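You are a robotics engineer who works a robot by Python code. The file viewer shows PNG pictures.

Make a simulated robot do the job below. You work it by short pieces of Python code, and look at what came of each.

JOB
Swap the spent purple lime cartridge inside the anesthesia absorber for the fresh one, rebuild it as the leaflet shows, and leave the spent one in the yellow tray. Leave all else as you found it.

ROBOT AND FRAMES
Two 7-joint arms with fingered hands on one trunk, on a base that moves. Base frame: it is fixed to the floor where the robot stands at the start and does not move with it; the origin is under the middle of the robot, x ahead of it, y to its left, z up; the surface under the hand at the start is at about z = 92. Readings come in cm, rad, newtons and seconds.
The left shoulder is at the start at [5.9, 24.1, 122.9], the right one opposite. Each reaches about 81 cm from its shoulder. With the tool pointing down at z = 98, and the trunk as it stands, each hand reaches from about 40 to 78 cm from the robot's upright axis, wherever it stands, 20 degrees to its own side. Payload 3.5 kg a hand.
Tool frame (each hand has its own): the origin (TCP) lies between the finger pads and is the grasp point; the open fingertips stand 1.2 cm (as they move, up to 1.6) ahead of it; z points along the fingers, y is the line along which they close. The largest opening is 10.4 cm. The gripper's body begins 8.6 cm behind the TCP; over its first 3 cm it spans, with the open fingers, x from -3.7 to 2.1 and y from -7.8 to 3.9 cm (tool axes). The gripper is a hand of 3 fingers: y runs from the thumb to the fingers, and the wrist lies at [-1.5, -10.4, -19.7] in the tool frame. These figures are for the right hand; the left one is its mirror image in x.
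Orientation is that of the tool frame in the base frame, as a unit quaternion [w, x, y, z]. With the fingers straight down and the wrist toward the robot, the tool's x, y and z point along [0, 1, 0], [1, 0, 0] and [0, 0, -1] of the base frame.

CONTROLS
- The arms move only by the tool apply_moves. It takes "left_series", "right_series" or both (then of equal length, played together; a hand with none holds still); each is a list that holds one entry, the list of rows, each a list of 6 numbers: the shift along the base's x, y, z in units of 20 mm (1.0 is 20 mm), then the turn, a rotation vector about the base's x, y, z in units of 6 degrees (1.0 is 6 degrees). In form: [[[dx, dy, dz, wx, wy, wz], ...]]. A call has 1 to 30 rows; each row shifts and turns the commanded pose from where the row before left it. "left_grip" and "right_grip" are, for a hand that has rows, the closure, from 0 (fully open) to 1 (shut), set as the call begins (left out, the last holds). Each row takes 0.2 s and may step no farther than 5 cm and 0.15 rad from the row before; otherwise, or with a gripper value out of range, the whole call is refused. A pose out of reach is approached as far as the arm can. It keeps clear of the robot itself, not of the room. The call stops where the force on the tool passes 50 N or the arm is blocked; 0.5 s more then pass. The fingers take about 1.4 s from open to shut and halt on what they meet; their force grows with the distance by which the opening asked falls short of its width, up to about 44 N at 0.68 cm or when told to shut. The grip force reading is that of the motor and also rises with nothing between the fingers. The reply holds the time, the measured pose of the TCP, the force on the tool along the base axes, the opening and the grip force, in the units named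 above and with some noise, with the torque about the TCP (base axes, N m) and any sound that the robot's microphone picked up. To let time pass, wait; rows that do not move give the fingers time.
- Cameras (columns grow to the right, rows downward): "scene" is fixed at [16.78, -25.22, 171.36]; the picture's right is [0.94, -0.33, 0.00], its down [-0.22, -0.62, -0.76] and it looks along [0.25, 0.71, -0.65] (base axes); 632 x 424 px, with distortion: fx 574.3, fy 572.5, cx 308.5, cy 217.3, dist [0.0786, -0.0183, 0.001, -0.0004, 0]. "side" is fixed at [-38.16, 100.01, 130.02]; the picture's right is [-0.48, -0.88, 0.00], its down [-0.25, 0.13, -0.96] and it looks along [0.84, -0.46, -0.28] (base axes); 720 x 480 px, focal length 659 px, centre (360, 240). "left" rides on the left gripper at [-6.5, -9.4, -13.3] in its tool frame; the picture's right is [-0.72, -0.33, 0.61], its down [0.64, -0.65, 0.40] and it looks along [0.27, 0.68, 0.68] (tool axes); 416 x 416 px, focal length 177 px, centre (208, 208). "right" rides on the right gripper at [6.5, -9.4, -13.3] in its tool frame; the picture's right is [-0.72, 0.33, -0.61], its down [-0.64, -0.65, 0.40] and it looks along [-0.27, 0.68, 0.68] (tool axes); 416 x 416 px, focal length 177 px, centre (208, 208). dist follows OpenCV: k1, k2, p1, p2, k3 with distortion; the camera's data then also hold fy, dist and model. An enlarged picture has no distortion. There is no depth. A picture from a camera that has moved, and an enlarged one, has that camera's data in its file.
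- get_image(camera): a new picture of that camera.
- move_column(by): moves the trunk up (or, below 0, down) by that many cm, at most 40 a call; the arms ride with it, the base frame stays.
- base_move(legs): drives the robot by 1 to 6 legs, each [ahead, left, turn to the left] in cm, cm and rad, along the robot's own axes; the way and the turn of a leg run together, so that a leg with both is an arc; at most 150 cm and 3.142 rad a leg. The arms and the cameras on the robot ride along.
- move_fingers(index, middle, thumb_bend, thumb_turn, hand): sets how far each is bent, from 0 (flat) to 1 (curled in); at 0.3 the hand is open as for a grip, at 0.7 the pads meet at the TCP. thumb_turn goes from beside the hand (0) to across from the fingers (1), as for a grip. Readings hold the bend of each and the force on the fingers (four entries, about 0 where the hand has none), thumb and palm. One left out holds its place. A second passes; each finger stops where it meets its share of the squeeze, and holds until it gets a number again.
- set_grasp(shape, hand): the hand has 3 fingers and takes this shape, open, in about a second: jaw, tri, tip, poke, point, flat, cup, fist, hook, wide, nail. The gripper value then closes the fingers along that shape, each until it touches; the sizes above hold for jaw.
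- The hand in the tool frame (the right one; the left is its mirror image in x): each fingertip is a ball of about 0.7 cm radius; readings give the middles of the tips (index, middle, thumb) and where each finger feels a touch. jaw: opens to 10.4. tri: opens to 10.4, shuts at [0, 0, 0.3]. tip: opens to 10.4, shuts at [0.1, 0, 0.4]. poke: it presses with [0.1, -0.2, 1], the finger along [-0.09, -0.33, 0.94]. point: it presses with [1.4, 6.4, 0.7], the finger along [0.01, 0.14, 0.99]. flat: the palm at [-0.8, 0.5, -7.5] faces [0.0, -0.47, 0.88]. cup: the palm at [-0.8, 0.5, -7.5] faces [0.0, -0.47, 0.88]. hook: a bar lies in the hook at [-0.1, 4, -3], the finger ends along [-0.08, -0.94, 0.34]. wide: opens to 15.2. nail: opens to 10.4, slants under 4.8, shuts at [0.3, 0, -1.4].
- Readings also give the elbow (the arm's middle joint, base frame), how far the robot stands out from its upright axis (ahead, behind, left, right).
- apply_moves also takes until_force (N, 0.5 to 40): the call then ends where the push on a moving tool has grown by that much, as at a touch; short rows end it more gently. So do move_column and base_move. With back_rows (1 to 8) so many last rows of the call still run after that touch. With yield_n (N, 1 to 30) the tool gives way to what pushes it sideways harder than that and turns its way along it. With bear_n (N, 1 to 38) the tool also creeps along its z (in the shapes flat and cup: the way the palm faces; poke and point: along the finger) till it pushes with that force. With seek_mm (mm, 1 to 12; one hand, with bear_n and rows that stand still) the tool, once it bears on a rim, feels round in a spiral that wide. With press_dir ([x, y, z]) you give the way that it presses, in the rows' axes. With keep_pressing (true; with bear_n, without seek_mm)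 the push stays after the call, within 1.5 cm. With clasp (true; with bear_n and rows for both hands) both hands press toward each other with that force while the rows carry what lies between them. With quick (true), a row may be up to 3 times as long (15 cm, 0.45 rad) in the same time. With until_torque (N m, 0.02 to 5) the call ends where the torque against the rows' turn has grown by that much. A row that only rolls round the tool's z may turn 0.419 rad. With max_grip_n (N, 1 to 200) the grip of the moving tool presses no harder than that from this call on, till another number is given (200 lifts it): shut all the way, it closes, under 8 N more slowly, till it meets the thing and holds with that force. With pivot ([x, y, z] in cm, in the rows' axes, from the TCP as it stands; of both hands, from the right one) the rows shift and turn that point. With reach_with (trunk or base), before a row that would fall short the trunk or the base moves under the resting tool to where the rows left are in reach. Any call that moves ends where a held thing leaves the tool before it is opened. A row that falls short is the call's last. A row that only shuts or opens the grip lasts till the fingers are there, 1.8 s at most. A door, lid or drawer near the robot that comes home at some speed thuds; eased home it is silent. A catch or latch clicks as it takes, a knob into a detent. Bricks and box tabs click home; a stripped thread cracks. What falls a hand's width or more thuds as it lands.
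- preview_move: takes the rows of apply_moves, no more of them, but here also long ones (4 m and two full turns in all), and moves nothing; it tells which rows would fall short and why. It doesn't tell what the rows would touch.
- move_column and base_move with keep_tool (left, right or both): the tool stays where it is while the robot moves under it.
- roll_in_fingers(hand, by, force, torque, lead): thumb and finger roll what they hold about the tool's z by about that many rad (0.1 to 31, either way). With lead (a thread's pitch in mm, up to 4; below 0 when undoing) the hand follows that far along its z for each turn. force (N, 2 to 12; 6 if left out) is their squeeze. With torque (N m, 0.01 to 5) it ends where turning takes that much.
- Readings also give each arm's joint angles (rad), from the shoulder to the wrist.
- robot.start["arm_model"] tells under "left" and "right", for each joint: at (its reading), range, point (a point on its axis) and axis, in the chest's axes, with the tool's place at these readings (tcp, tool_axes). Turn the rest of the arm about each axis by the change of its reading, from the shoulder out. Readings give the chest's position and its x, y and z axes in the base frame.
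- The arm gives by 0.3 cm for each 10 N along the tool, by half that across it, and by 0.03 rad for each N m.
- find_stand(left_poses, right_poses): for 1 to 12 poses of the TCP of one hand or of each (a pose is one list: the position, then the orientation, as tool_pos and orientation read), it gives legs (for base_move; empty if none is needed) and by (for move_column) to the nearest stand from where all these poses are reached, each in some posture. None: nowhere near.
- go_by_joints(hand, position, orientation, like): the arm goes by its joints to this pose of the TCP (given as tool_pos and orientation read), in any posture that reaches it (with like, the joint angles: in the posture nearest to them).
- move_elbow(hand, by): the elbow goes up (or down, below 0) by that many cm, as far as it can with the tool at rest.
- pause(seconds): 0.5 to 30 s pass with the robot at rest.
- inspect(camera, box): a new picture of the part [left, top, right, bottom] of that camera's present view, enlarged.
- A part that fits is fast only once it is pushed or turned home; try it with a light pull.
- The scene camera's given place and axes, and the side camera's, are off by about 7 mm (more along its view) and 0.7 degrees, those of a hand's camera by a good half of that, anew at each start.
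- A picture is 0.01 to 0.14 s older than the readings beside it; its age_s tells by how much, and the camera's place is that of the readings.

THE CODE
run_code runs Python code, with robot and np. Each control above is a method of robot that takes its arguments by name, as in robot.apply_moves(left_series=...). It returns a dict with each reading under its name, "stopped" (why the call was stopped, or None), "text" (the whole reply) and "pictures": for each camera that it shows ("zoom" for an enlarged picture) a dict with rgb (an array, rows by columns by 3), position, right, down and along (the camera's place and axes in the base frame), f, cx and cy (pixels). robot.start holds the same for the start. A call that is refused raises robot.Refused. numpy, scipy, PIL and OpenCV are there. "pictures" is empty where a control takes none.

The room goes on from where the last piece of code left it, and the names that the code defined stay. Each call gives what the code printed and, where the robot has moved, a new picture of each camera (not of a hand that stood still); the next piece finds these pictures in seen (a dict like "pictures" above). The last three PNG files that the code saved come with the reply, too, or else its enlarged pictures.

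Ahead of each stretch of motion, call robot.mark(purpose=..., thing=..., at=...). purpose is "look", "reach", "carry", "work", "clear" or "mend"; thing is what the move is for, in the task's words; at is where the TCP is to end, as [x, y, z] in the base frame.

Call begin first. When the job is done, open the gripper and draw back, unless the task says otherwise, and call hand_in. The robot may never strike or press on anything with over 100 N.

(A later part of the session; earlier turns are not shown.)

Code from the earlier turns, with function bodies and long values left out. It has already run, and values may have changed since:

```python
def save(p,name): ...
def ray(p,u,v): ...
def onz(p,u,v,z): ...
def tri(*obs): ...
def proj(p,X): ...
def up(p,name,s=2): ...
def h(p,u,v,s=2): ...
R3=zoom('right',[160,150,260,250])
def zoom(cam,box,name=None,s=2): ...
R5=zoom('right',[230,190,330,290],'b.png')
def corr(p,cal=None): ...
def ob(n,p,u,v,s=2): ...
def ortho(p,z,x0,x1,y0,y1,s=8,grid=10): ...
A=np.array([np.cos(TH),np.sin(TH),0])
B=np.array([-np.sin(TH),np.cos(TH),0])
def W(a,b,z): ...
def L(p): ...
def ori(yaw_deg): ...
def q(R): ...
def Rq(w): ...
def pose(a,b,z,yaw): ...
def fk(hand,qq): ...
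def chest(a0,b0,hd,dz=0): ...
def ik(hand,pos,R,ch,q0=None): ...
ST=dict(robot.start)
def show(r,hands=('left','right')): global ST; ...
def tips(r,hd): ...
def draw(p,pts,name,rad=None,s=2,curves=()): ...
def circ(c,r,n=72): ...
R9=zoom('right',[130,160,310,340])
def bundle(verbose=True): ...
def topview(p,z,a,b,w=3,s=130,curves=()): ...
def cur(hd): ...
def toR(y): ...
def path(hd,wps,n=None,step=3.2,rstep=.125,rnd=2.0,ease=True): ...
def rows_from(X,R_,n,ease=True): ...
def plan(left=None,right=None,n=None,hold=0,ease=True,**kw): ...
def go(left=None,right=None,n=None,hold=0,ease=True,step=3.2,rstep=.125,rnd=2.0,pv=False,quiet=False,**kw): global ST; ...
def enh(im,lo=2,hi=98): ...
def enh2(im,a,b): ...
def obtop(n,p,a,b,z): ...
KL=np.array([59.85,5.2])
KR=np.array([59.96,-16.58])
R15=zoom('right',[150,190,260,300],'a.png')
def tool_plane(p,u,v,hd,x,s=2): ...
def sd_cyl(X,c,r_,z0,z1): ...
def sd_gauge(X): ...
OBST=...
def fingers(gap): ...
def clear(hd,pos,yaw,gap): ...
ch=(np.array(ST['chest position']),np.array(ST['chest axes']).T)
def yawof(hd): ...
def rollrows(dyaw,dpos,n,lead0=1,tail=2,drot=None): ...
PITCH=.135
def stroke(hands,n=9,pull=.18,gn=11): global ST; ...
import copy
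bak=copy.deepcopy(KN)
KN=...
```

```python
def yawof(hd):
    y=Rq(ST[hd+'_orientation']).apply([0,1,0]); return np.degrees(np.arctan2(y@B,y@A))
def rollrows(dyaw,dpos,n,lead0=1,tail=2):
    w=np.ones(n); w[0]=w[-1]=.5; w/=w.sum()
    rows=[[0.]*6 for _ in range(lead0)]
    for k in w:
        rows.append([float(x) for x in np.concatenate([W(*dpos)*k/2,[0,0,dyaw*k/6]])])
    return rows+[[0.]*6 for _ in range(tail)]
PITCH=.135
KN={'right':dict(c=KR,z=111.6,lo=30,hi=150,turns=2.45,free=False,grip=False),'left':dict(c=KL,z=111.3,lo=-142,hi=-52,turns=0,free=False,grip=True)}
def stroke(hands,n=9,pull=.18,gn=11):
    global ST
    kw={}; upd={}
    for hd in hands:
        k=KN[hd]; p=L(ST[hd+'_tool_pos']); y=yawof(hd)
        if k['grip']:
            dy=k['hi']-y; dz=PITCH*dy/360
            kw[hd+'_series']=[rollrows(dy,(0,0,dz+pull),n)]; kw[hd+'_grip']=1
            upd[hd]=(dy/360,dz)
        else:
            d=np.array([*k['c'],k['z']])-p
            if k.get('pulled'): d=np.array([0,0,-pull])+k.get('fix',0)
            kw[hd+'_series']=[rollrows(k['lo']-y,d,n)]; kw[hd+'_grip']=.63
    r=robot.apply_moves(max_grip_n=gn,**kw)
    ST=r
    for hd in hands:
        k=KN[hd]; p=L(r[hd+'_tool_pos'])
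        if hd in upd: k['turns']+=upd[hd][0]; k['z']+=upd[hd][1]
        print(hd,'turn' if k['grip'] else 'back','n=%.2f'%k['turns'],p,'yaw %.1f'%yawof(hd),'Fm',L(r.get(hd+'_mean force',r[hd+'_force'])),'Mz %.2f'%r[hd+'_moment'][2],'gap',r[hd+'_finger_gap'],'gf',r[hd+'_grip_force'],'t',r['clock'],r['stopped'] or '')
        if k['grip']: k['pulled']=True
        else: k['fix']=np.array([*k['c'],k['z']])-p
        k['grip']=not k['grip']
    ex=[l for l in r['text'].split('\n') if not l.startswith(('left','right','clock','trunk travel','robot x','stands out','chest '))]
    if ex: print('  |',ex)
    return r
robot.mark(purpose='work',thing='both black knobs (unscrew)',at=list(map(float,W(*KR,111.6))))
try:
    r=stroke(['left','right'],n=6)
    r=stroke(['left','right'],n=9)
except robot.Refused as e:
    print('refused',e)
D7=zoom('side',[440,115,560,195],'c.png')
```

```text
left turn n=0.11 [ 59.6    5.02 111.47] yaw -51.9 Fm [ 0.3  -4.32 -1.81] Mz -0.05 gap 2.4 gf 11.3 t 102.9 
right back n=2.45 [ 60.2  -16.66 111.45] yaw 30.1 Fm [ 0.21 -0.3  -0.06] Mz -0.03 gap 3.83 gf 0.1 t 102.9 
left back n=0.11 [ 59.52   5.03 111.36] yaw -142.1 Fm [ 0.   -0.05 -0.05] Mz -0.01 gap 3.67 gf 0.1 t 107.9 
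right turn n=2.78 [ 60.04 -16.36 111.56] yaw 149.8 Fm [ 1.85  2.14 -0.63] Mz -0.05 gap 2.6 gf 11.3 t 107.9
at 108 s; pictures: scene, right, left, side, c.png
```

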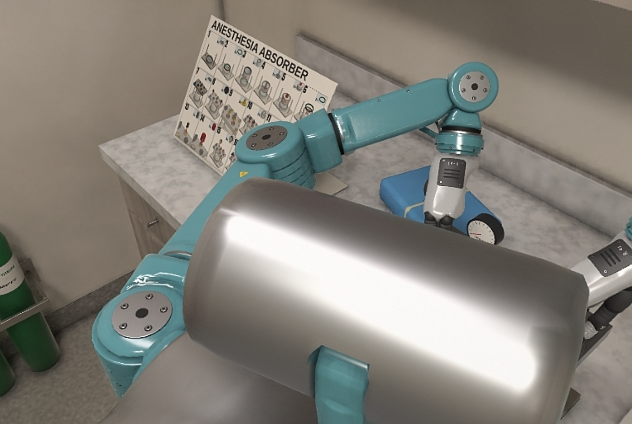

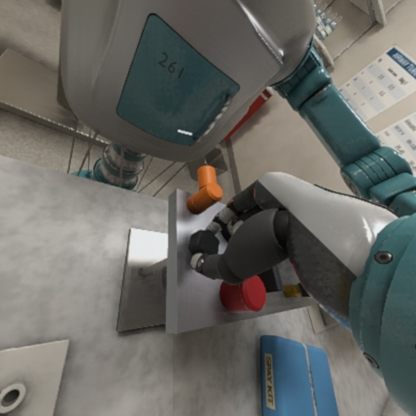

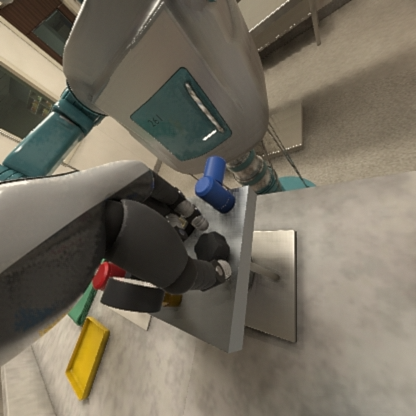

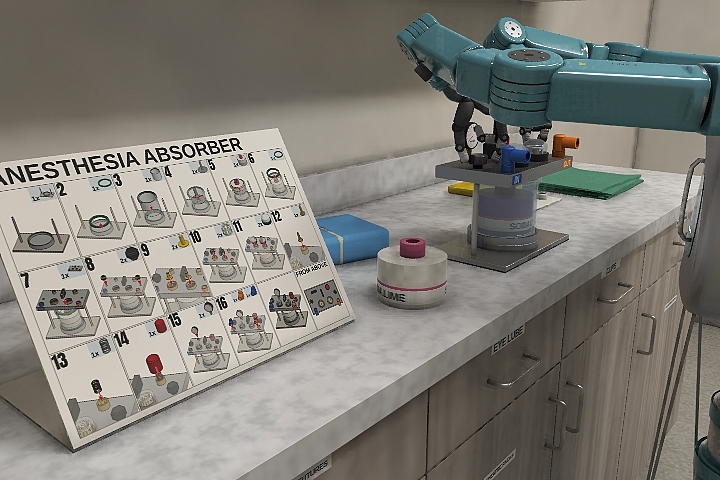

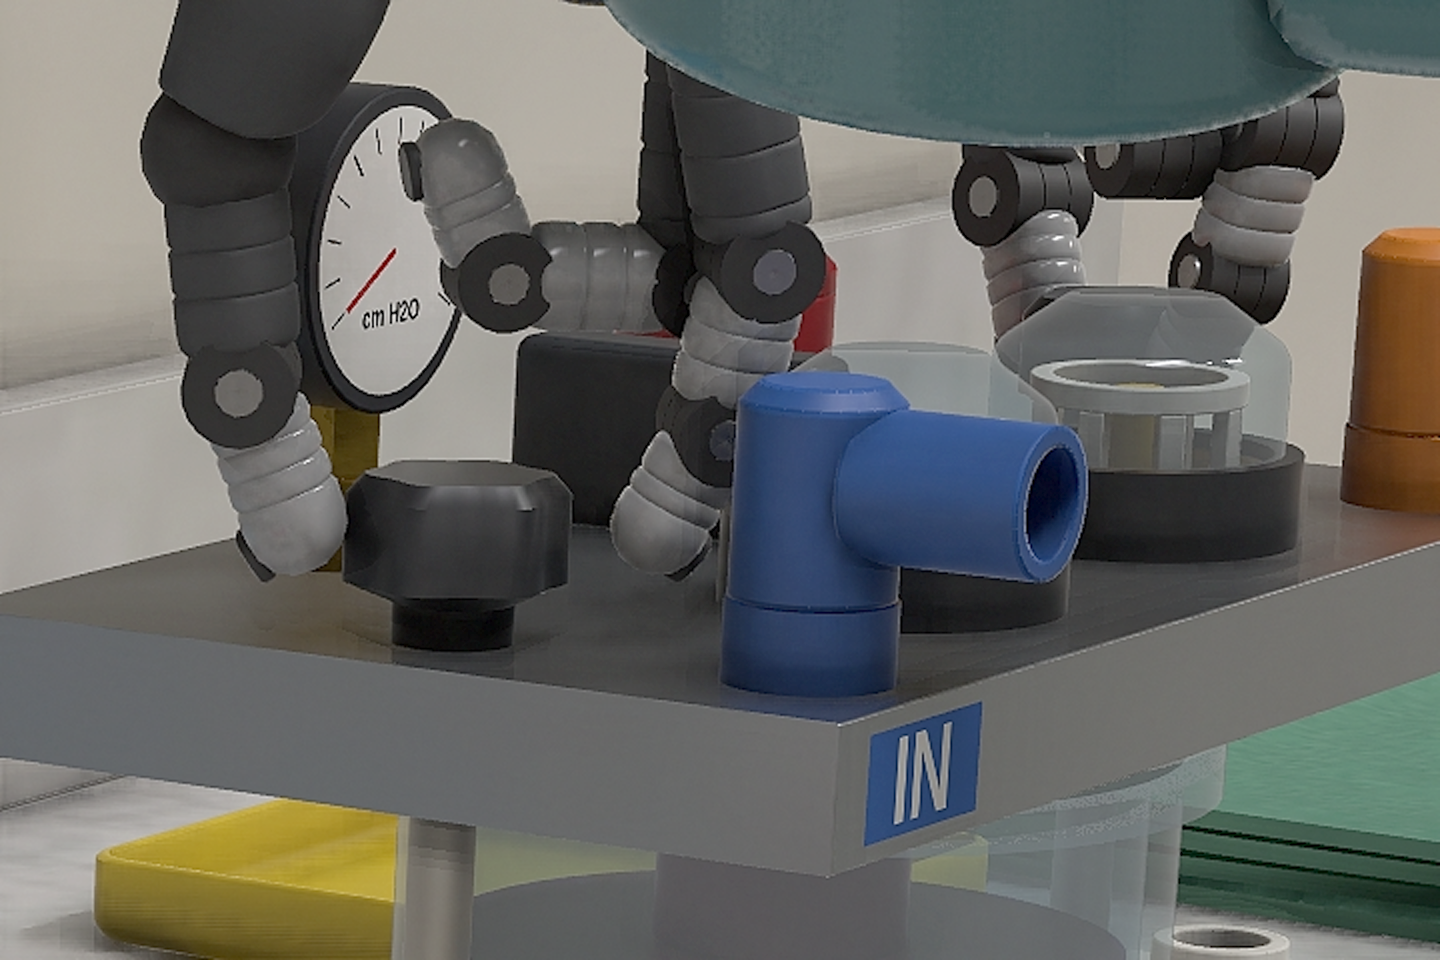

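```python
def stroke(hands,n=9,pull=.3,gn=10):
    global ST
    kw={}; upd={}
    for hd in hands:
        k=KN[hd]; p=L(ST[hd+'_tool_pos']); y=yawof(hd); d=np.array([*k['c'],k['z']])-p
        zt=L(Rq(ST[hd+'_orientation']).apply([0,0,1]))
        if k['grip']:
            dy=k['hi']-y; dz=PITCH*dy/360
            rows=rollrows(dy,(0,0,dz+pull),n); rows[0][:3]=[float(x) for x in W(*d)*.8/2]
            kw[hd+'_series']=[rows]; kw[hd+'_grip']=1
            upd[hd]=(dy/360,dz)
        else:
            kw[hd+'_series']=[rollrows(k['lo']-y,d,n)]; kw[hd+'_grip']=.62
    r=robot.apply_moves(max_grip_n=gn,**kw)
    ST=r
    for hd in hands:
        k=KN[hd]; p=L(r[hd+'_tool_pos']); F=L(r.get(hd+'_mean force',r[hd+'_force']))
        if hd in upd: k['turns']+=upd[hd][0]; k['z']+=upd[hd][1]; k['Fz']=F[2]
        print(hd,'turn' if k['grip'] else 'back','n=%.2f'%k['turns'],p,'zt %.2f'%k['z'],'yaw %.1f'%yawof(hd),'tilt',np.round(L(Rq(r[hd+'_orientation']).apply([0,0,1]))[:2],3).tolist(),'Fm',F,'Mz %.2f'%r[hd+'_moment'][2],'gap',r[hd+'_finger_gap'],'gf',r[hd+'_grip_force'],'t',r['clock'],r['stopped'] or '')
        k['grip']=not k['grip']
    ex=[l for l in r['text'].split('\n') if not l.startswith(('left','right','clock','trunk travel','robot x','stands out','chest '))]
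    if ex: print('  |',ex)
    return r,upd
def run(hands,N,**kw):
    for i in range(N):
        r,upd=stroke(hands,**kw)
        if r['stopped'] or any(KN[hd]['Fz']>-1.0 for hd in upd): print('weak pull / stop'); break
run(['left','right'],4)
D8=zoom('side',[440,115,560,195],'c.png')
```

```text
left turn n=0.36 [ 59.83   5.14 111.57] zt 111.35 yaw -52.0 tilt [-0.001, -0.004] Fm [ 1.92 -1.43 -3.68] Mz -0.05 gap 2.53 gf 9.9 t 110.9 
right back n=2.78 [ 59.94 -16.72 111.83] zt 111.64 yaw 30.0 tilt [0.011, 0.006] Fm [-0.23  0.12  0.02] Mz -0.01 gap 3.85 gf 0.1 t 110.9 
left back n=0.36 [ 59.88   5.23 111.35] zt 111.35 yaw -142.4 tilt [-0.006, -0.001] Fm [0.04 0.27 0.1 ] Mz -0.05 gap 3.78 gf 0.1 t 114.2 
right turn n=3.12 [ 59.87 -16.31 111.93] zt 111.69 yaw 150.1 tilt [-0.012, 0.017] Fm [ 2.82  3.96 -2.42] Mz -0.05 gap 2.47 gf 9.4 t 114.2 
left turn n=0.61 [ 59.95   5.14 111.54] zt 111.38 yaw -52.0 tilt [-0.002, -0.012] Fm [ 1.99 -2.3  -4.67] Mz -0.02 gap 2.56 gf 10.1 t 118.2 
right back n=3.12 [ 60.11 -16.97 111.71] zt 111.69 yaw 30.1 tilt [0.011, 0.006] Fm [ 0.05 -0.1   0.13] Mz 0.00 gap 3.89 gf 0.1 t 118.2 
left back n=0.61 [ 59.77   5.4  111.58] zt 111.38 yaw -141.9 tilt [-0.006, 0.002] Fm [ 0.12 -0.11 -0.43] Mz -0.01 gap 3.96 gf 0.0 t 121.7 
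right turn n=3.45 [ 59.85 -16.59 112.02] zt 111.73 yaw 150.1 tilt [-0.014, 0.01] Fm [ 1.19  2.37 -2.34] Mz 0.01 gap 2.5 gf 9.7 t 121.7
at 122 s; pictures: scene, right, side, c.png
```

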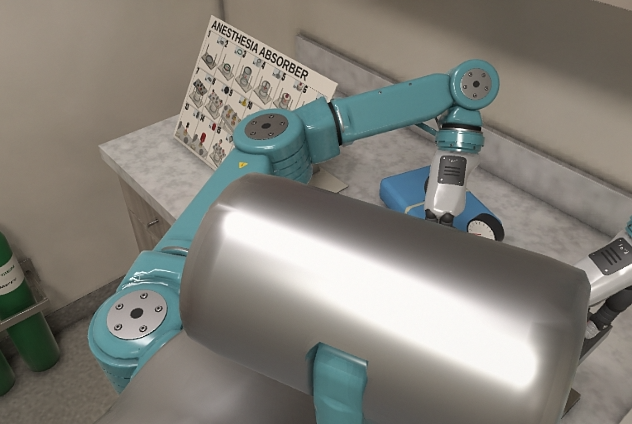

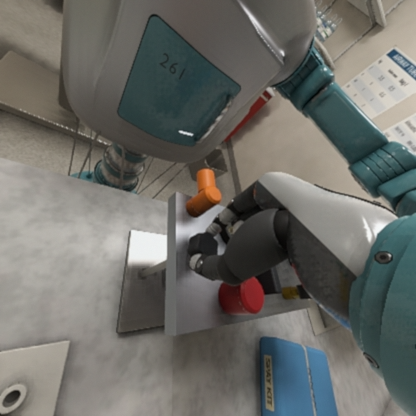

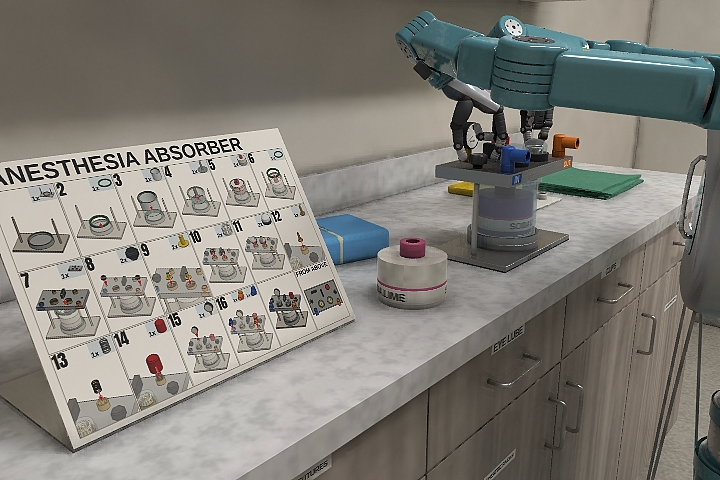

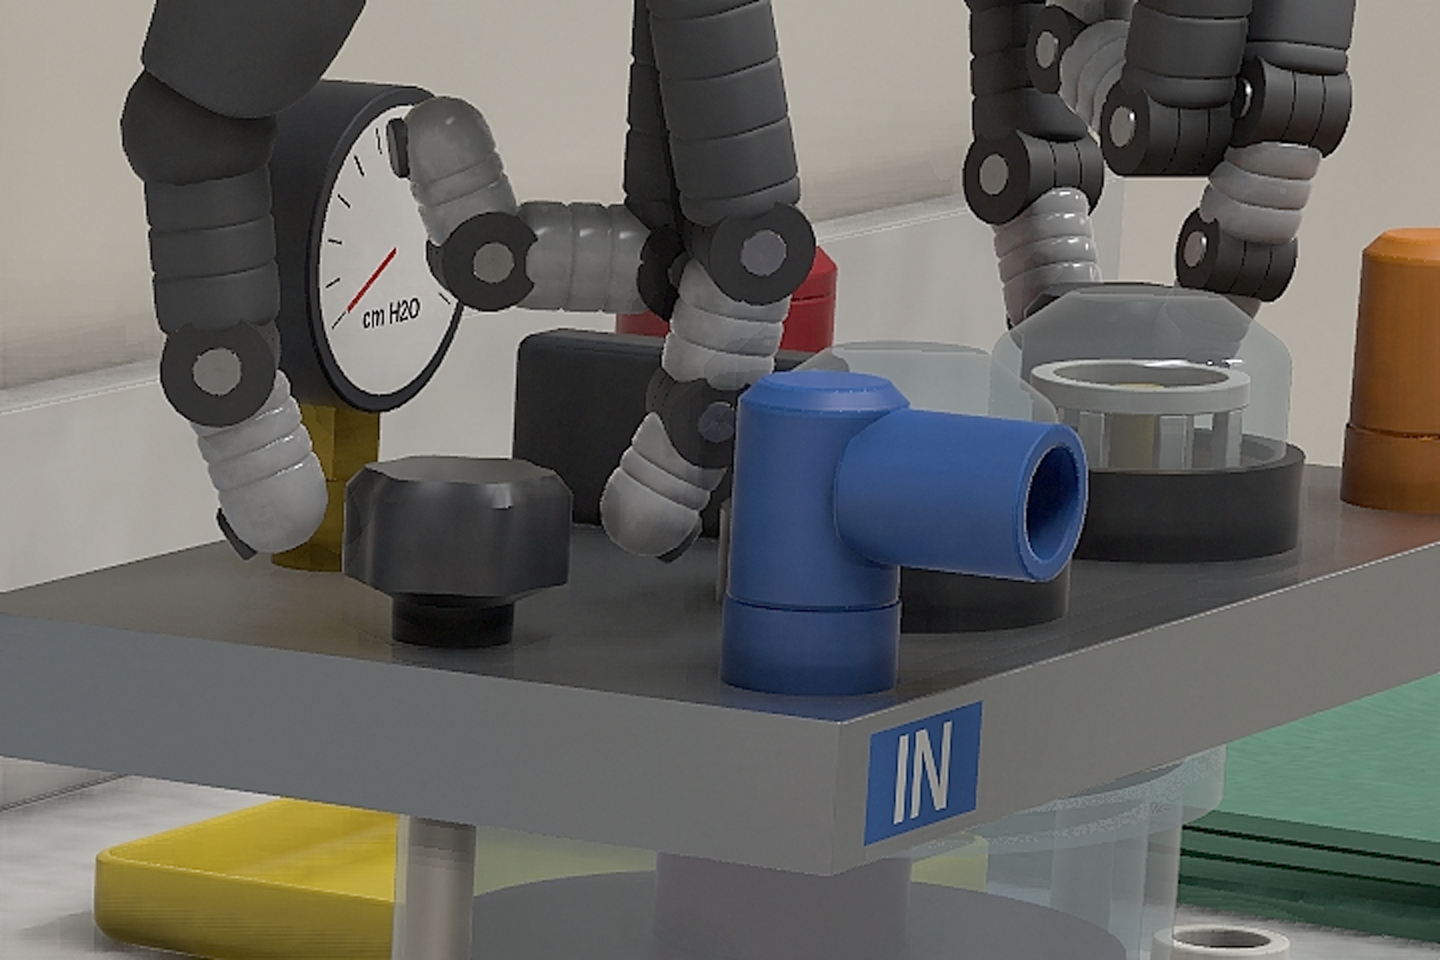

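```python
PITCH=.125
def tiltfix(hd):
    zt=Rq(ST[hd+'_orientation']).apply([0,0,1]); return np.degrees(np.cross(zt,[0,0,-1.]))/6
def stroke(hands,n=9,pull=.25,gn=10):
    global ST
    kw={}; upd={}
    for hd in hands:
        k=KN[hd]; p=L(ST[hd+'_tool_pos']); y=yawof(hd); d=np.array([*k['c'],k['z']])-p
        if k['grip']:
            dy=k['hi']-y; dz=PITCH*dy/360
            rows=rollrows(dy,(0,0,dz+pull),n); rows[0]=[float(x) for x in np.concatenate([W(*d)*.8/2,tiltfix(hd)*.6])]
            kw[hd+'_series']=[rows]; kw[hd+'_grip']=1
            upd[hd]=(dy/360,dz)
        else:
            kw[hd+'_series']=[rollrows(k['lo']-y,(0,0,-pull),n)]; kw[hd+'_grip']=.62
    r=robot.apply_moves(max_grip_n=gn,**kw)
    ST=r
    for hd in hands:
        k=KN[hd]; p=L(r[hd+'_tool_pos']); F=L(r.get(hd+'_mean force',r[hd+'_force']))
        if hd in upd: k['turns']+=upd[hd][0]; k['z']+=upd[hd][1]; k['Fz']=F[2]
        print(hd,'turn' if k['grip'] else 'back','n=%.2f'%k['turns'],p,'zt %.2f'%k['z'],'yaw %.1f'%yawof(hd),'tilt',np.round(L(Rq(r[hd+'_orientation']).apply([0,0,1]))[:2],3).tolist(),'Fm',F,'Mz %.2f'%r[hd+'_moment'][2],'gap',r[hd+'_finger_gap'],'gf',r[hd+'_grip_force'],'t',r['clock'],r['stopped'] or '')
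        k['grip']=not k['grip']
    ex=[l for l in r['text'].split('\n') if not l.startswith(('left','right','clock','trunk travel','robot x','stands out','chest '))]
    if ex: print('  |',ex)
    return r,upd
def run(hands,N,**kw):
    for i in range(N):
        r,upd=stroke(hands,**kw)
        if r['stopped'] or any(KN[hd]['Fz']>-0.9 for hd in upd): print('weak pull / stop'); break
run(['left','right'],10)
D8=zoom('side',[440,115,560,195],'c.png')
```

```text
left turn n=0.86 [ 59.96   5.05 111.66] zt 111.41 yaw -52.0 tilt [-0.001, -0.008] Fm [ 1.47 -0.82 -4.74] Mz -0.07 gap 2.61 gf 10.3 t 124.3 
right back n=3.45 [ 59.99 -16.7  111.82] zt 111.73 yaw 29.5 tilt [0.012, 0.008] Fm [-0.26 -0.23 -0.17] Mz -0.01 gap 3.97 gf 0.0 t 124.3 
left back n=0.86 [ 59.88   5.11 111.54] zt 111.41 yaw -142.1 tilt [-0.002, -0.003] Fm [-0.03 -0.05 -0.19] Mz 0.00 gap 3.9 gf 0.0 t 127.6 
right turn n=3.78 [ 59.96 -16.56 112.  ] zt 111.78 yaw 150.2 tilt [-0.004, 0.005] Fm [ 1.03  1.72 -5.15] Mz -0.02 gap 2.81 gf 9.8 t 127.6 
left turn n=1.11 [ 59.78   5.07 111.66] zt 111.44 yaw -51.5 tilt [-0.001, -0.008] Fm [ 1.78 -2.82 -3.16] Mz -0.06 gap 2.47 gf 10.3 t 131.1 
right back n=3.78 [ 60.01 -16.53 111.74] zt 111.78 yaw 29.9 tilt [0.003, 0.003] Fm [ 0.47 -0.14  0.23] Mz -0.02 gap 3.89 gf 0.1 t 131.1 
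left back n=1.11 [ 59.74   5.12 111.4 ] zt 111.44 yaw -142.4 tilt [0.0, 0.0] Fm [ 0.06 -0.15 -0.21] Mz 0.02 gap 4.01 gf 0.1 t 134.5 
right turn n=4.12 [ 59.76 -16.62 112.02] zt 111.82 yaw 150.4 tilt [-0.005, 0.007] Fm [ 3.04  0.4  -2.72] Mz -0.02 gap 2.62 gf 9.9 t 134.5 
left turn n=1.36 [ 59.88   5.1  111.76] zt 111.48 yaw -52.1 tilt [0.0, -0.002] Fm [ 0.2  -0.93 -2.89] Mz -0.06 gap 2.54 gf 9.8 t 137.0 
right back n=4.12 [ 59.85 -16.59 111.88] zt 111.82 yaw 29.5 tilt [0.004, 0.002] Fm [ 0.54 -0.16 -0.09] Mz 0.01 gap 3.94 gf 0.1 t 137.0 
left back n=1.36 [ 59.83   5.23 111.53] zt 111.48 yaw -141.9 tilt [-0.006, 0.002] Fm [-0.21 -0.19  0.17] Mz 0.01 gap 4.03 gf 0.0 t 140.3 
right turn n=4.45 [ 59.83 -16.53 112.18] zt 111.86 yaw 150.0 tilt [0.004, 0.001] Fm [ 0.21  0.01 -0.13] Mz 0.00 gap 2.78 gf 4.4 t 140.3 
weak pull / stop
at 140 s; pictures: scene, side, c.png
```

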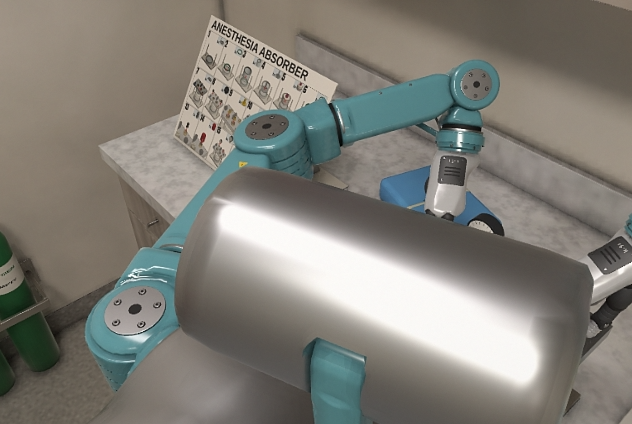

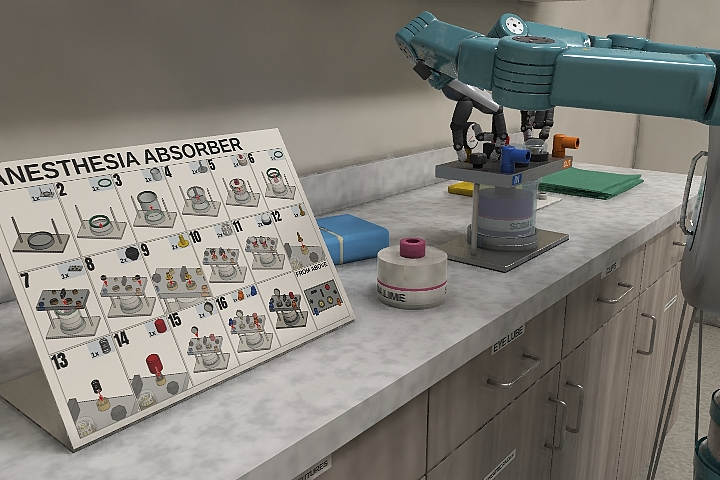

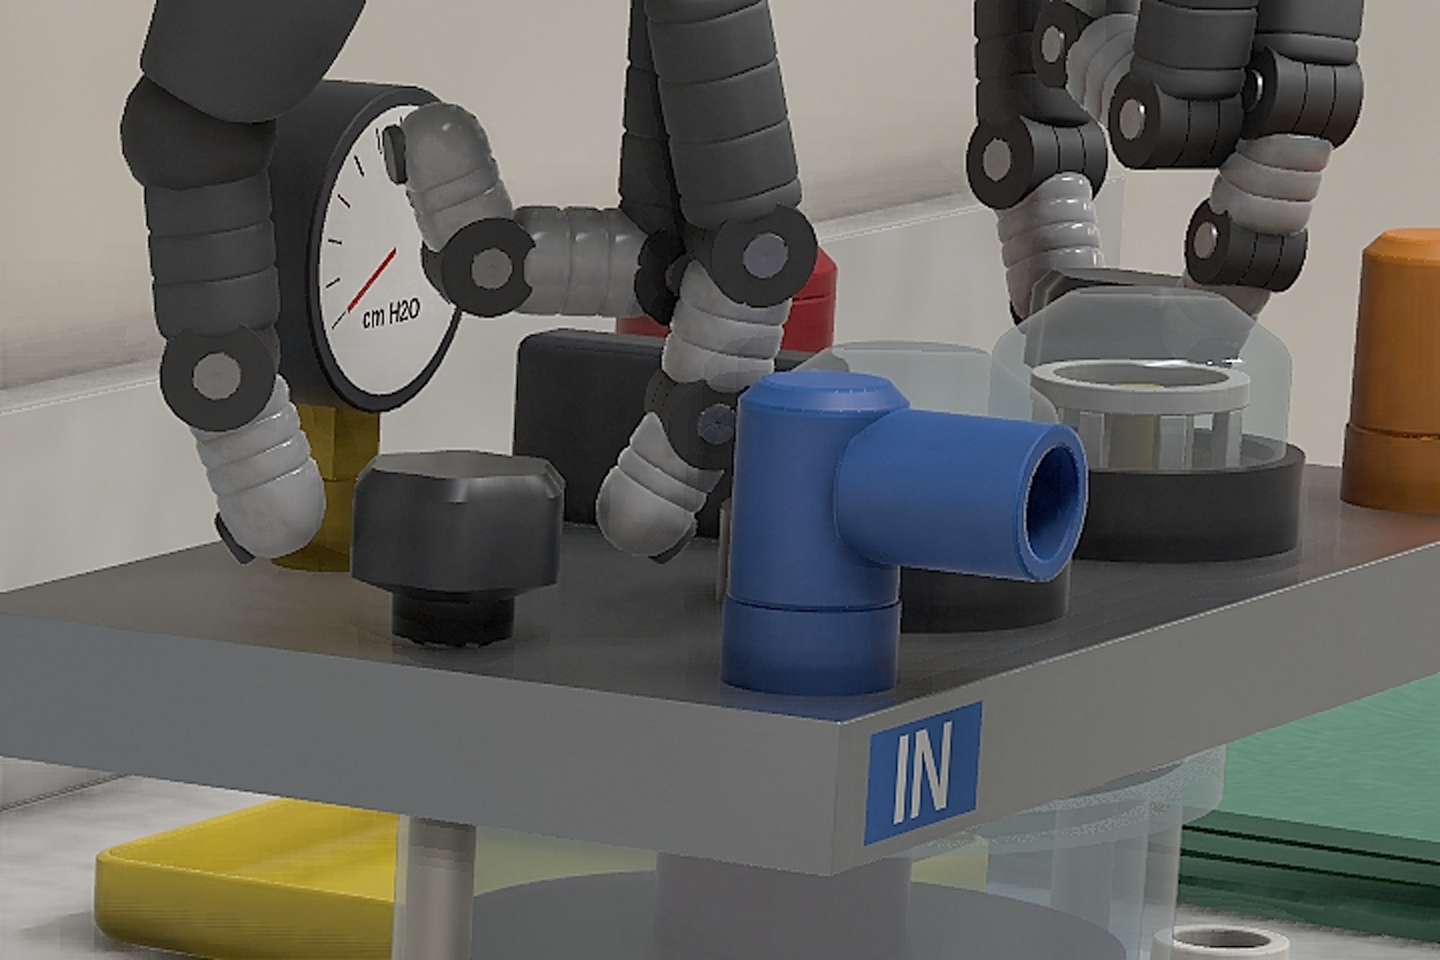

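```python
print(ST['text'])
R18=zoom('right',[165,205,245,285]); draw(R18,[],'a.png')
L14=zoom('left',[0,0,416,416],'b.png')
D9=zoom('side',[505,115,565,165],'c.png')
```

```text
clock: 140.3
left_tool_pos: [53.77, 26.75, 111.53]
left_orientation: [0.001, 0.965, -0.263, -0.003]
left_force: [1.3, -0.1, 0.3]
left_mean force: [-0.13, -0.25, 0.17]
left_moment: [-0.01, 0.0, 0.01]
left_finger_gap: 4.03
left_grip_force: 0.0
left_shape: tip
left_bend: [0.54, 0.93, 0.55, 1.0]
left_finger forces: [0.0, 0.0, 0.0, 0.1, 0.1, 0.0]
left_fingertips: [[0.03, 2.61, 0.31], [0.86, -0.35, -4.75], [-0.01, -2.72, 0.26]]
left_joint angles: [1.738, 0.466, -1.436, 1.075, 2.185, -1.962, -1.799]
left_elbow: [32.97, 35.25, 126.55]
right_tool_pos: [61.73, 6.49, 112.18]
right_orientation: [0.002, -0.653, 0.758, 0.0]
right_force: [0.2, -0.4, 0.9]
right_mean force: [0.19, 0.09, -0.13]
right_moment: [0.02, -0.01, 0.0]
right_finger_gap: 2.78
right_grip_force: 4.4
right_shape: tip
right_bend: [0.59, 1.0, 0.59, 1.0]
right_finger forces: [3.9, 0.0, 0.1, 0.0, 4.1, 0.1]
right_fingertips: [[-0.05, 2.04, 0.39], [-0.95, -0.16, -5.7], [0.02, -2.07, 0.24]]
right_touch: [[0.07, 1.54, 0.4], -, [-0.02, -1.51, 0.33]]
right_joint angles: [1.772, 0.257, -1.473, 1.147, 2.262, -1.71, -1.503]
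right_elbow: [64.69, -19.8, 127.42]
left joints allow a turn about the tool's z of: [1.047, -4.887]
right joints allow a turn about the tool's z of: [4.712, -1.396]
trunk travel left (down, up): [-33.5, 41.9]
robot x, y, heading: [19.67, -11.3, 0.494]
stands out: [63.9, 24.0, 41.9, 35.8]
chest position: [23.06, -9.64, 124.41]
chest axes: [[0.8759, 0.4722, -0.0988], [-0.4745, 0.8802, 0.0], [0.0869, 0.0469, 0.9951]]
at 140 s; pictures: a.png, b.png, c.png
```

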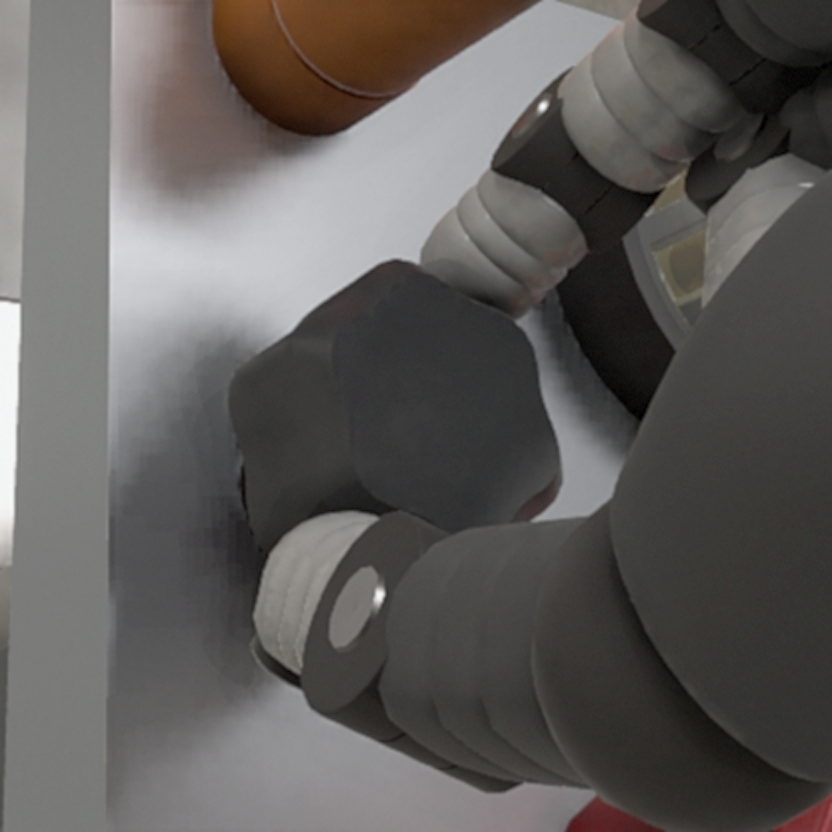

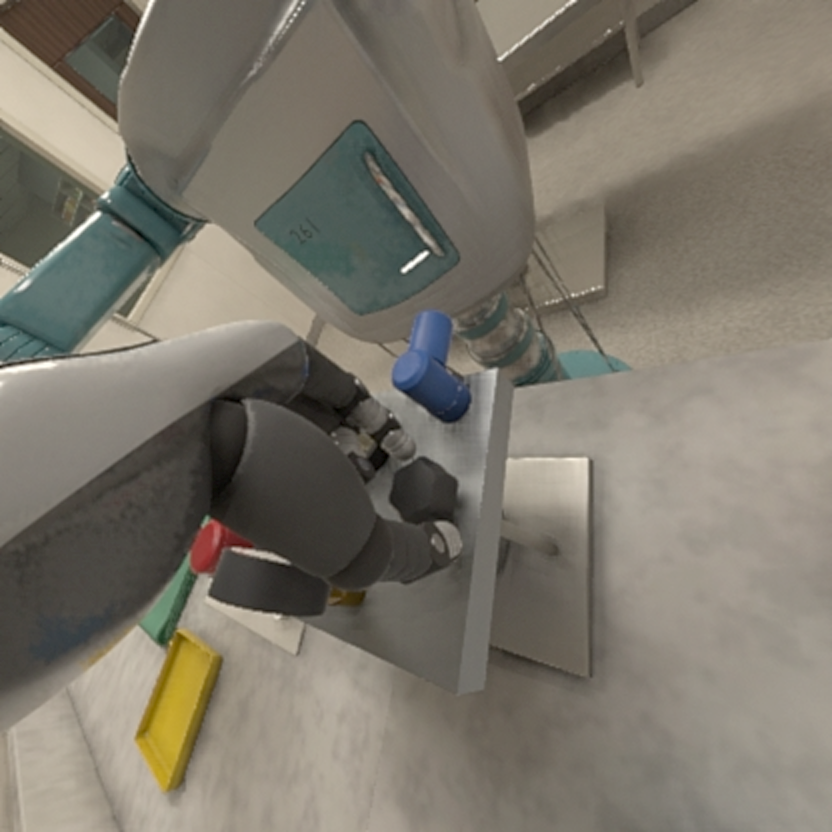

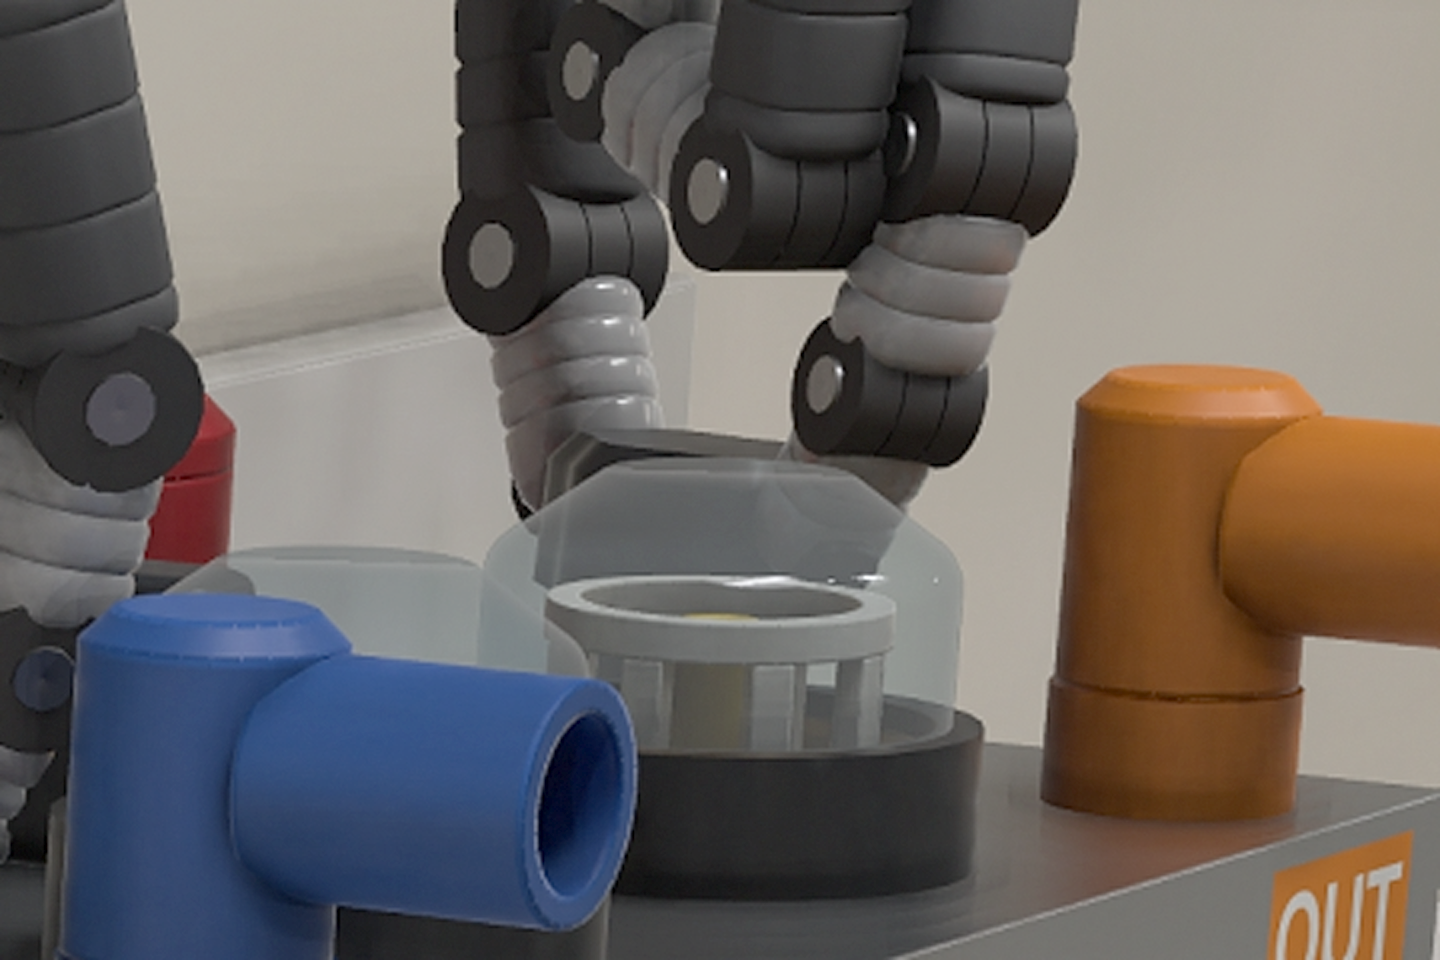

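```python
print('towel',L(onz(corr(R9),336,363,93)),L(onz(corr(R5),261,340,92)),L(onz(corr(R5),186,322,92)))
print('strip',L(onz(corr(R3),40,142,92.2)),L(onz(corr(R3),20,228,92.2)),[L(onz(corr(R3),u/2,v/2,93.3)) for u,v in ((170,386),(381,480))])
p,_=cur('right')
robot.mark(purpose='carry',thing='right black knob to the counter',at=list(map(float,W(50,-28,94.2))))
r=go(right=[(p[0],p[1],p[2]+3.5)],n=4,until_force=4)
R19=zoom('right',[130,190,250,310],'a.png')
D10=zoom('side',[490,100,580,170],'c.png')
pr=robot.get_image(camera='right')['pictures']['right'];pr['cam']='right'
```

```text
towel [ 84.74 -61.33  93.  ] [ 60.14 -91.4   92.  ] [ 59.55 -77.41  92.  ]
strip [ 76.32 -25.25  92.2 ] [ 68.23 -25.06  92.2 ] [array([ 72.68, -29.15,  93.3 ]), array([ 72.67, -39.3 ,  93.3 ])]
t 142.2 stopped: None
right L [ 59.84 -16.52 115.59] yaw 150.0 z [0.004, 0.001, -1.0] F [-0.54 -0.   -1.  ] M [ 0.02  0.02 -0.02] gap 2.78 gf 4.8 ff [4.1, 0.0, 0.0, 0.0, 4.0, 0.1]
   tips [[-0.05, 2.04, 0.39], [-0.95, -0.16, -5.7], [0.09, -2.14, 0.37]] q [1.82, 0.24, -1.43, 1.1, 2.28, -1.77, -1.47]
  | right joints allow a turn about the tool's z of: [4.712, -0.698]
at 142 s; pictures: scene, right, side, a.png, c.png
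```

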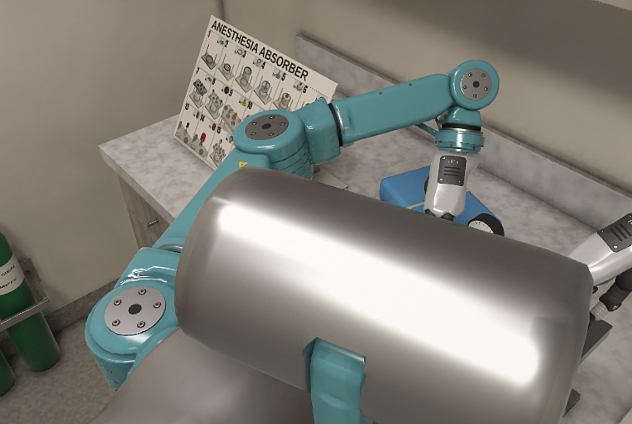

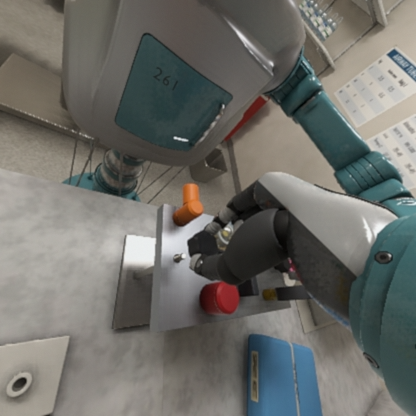

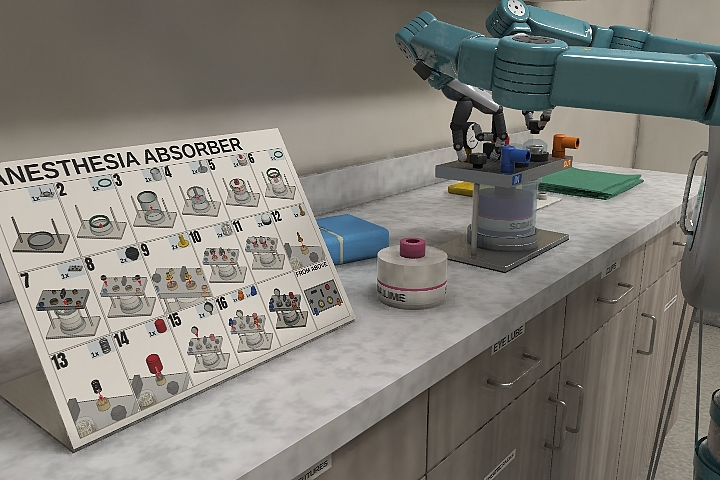

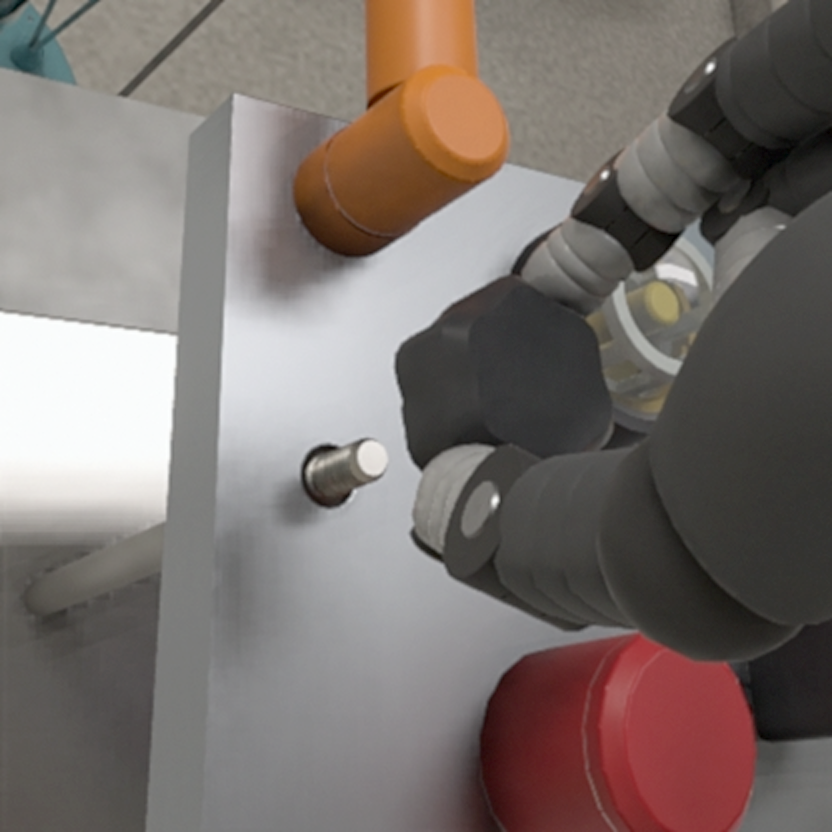

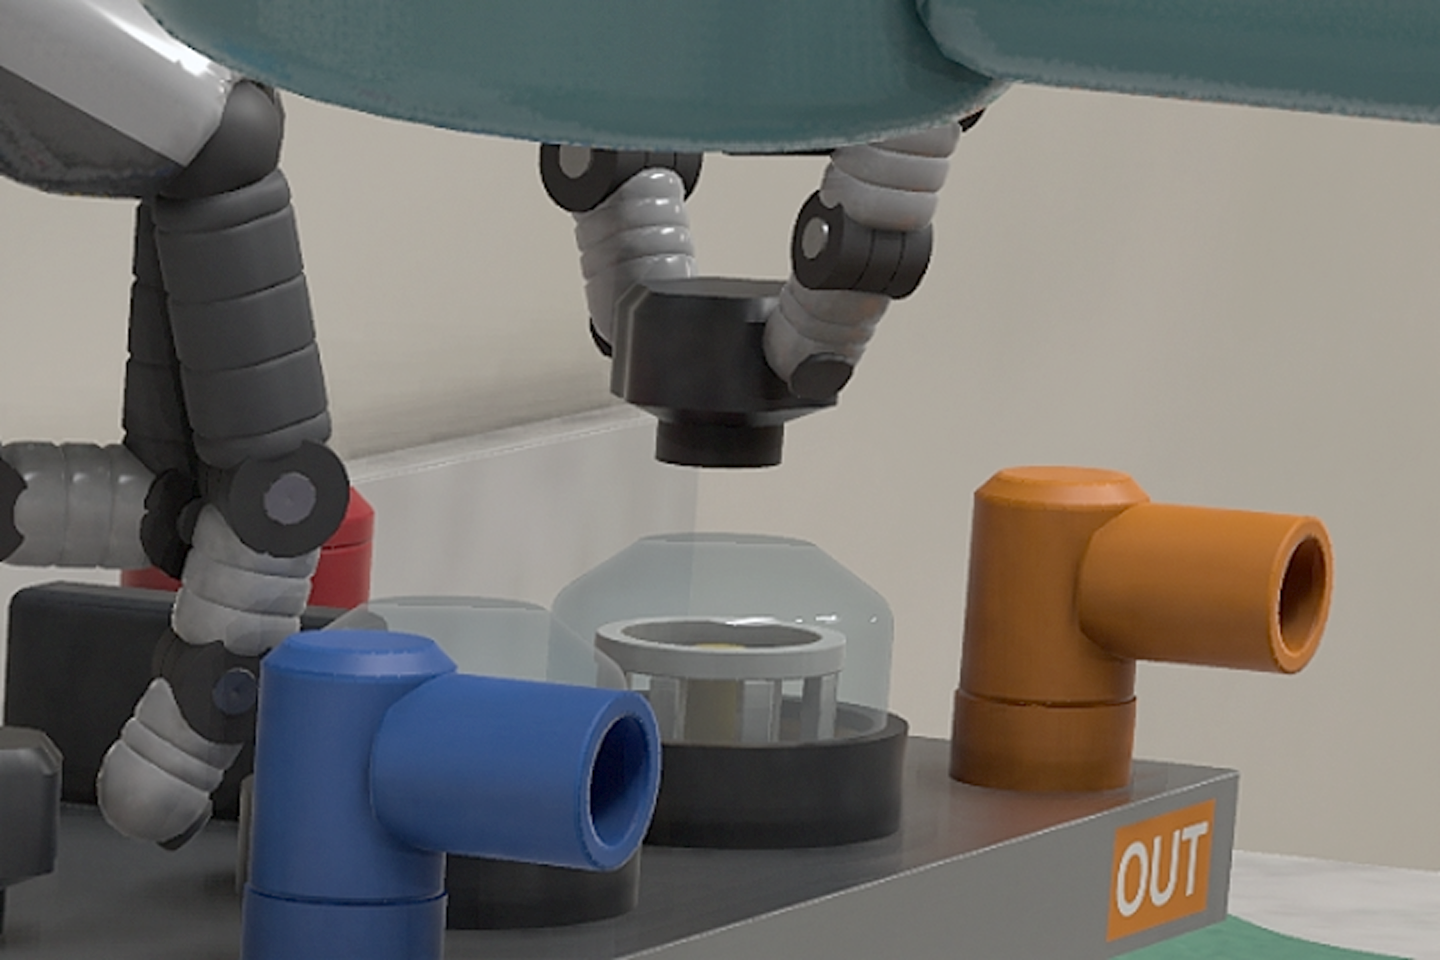

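```python
PKR=np.array([50,-27.5])
r=go(right=[(57,-26,114.5,118),(*PKR,101,66),(*PKR,95.0,60)],step=3.4,rstep=.13,rnd=3)
p,_=cur('right')
r=go(right=[(*PKR,93.6,60)],n=5,ease=False,until_force=1.5)
R20=zoom('right',[150,190,260,300],'a.png')
```

```text
t 145.6 stopped: None
right L [ 50.26 -27.4   94.97] yaw 60.1 z [-0.002, 0.001, -1.0] F [-0.31 -0.52 -0.3 ] M [-0.01  0.02  0.  ] gap 2.84 gf 4.6 ff [3.7, 0.0, 0.1, 0.0, 3.7, 0.0]
   tips [[-0.05, 2.04, 0.39], [-0.87, -0.33, -5.73], [-0.03, -2.2, 0.25]] q [1.52, 1.09, -1.79, 2.44, 0.88, -0.84, 0.63]
  | right joints allow a turn about the tool's z of: [0.175, -3.84]
t 147.0 stopped: stopped in row 4 (right hand): the force on the tool changed by as much as was asked; the commanded pose now lies on the row's line, as far along as the tool got
right L [ 49.97 -27.43  94.31] yaw 60.2 z [-0.002, 0.001, -1.0] F [-0.28  0.11  0.6 ] M [-0.03  0.    0.03] gap 2.79 gf 5.0 ff [4.0, 0.1, 0.1, 0.0, 4.2, 0.0]
   tips [[-0.05, 2.04, 0.39], [-0.87, -0.33, -5.73], [-0.03, -2.2, 0.25]] q [1.5, 1.09, -1.8, 2.44, 0.85, -0.83, 0.63]
  | right joints allow a turn about the tool's z of: [0.175, -3.84] / stopped in row 4 (right hand): the force on the tool changed by as much as was asked; the commanded pose now lies on the row's line, as far along as the tool got
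at 147 s; pictures: scene, right, side, a.png
```

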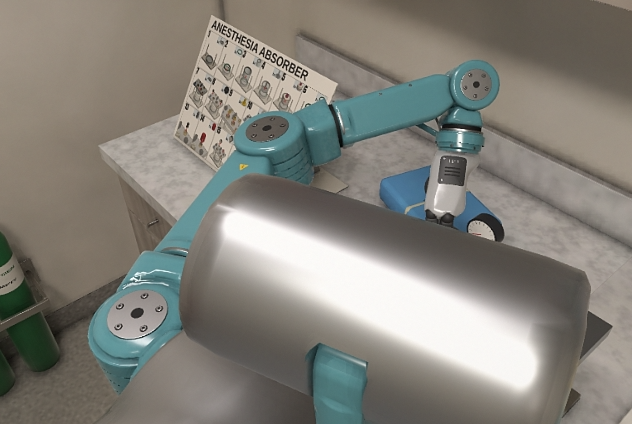

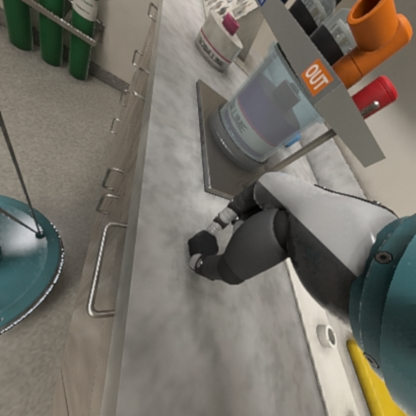

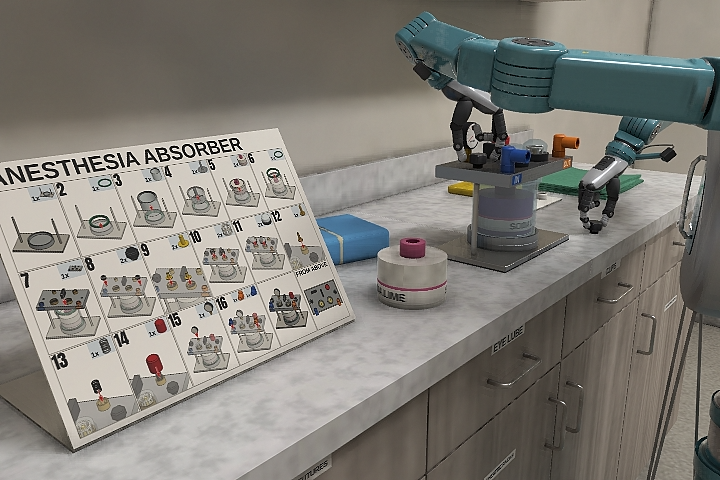

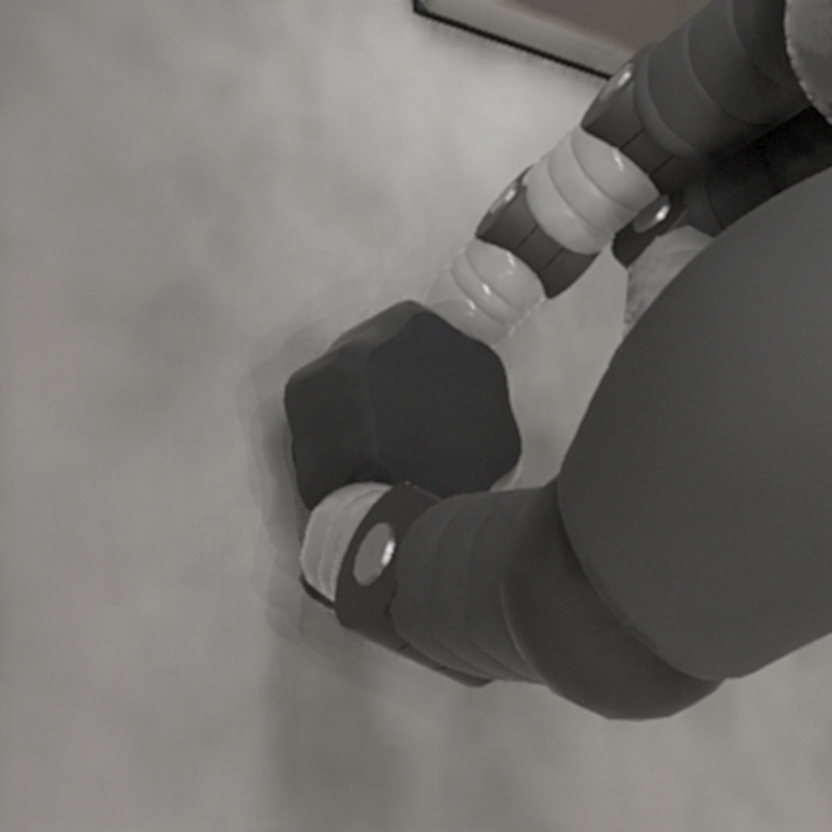

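```python
D11=zoom('side',[565,195,625,240],'a.png',1)
R21=zoom('right',[190,20,350,180],'b.png')
R22=zoom('right',[250,20,340,110],'c.png')
```

```text
at 147 s; pictures: a.png, b.png, c.png
```

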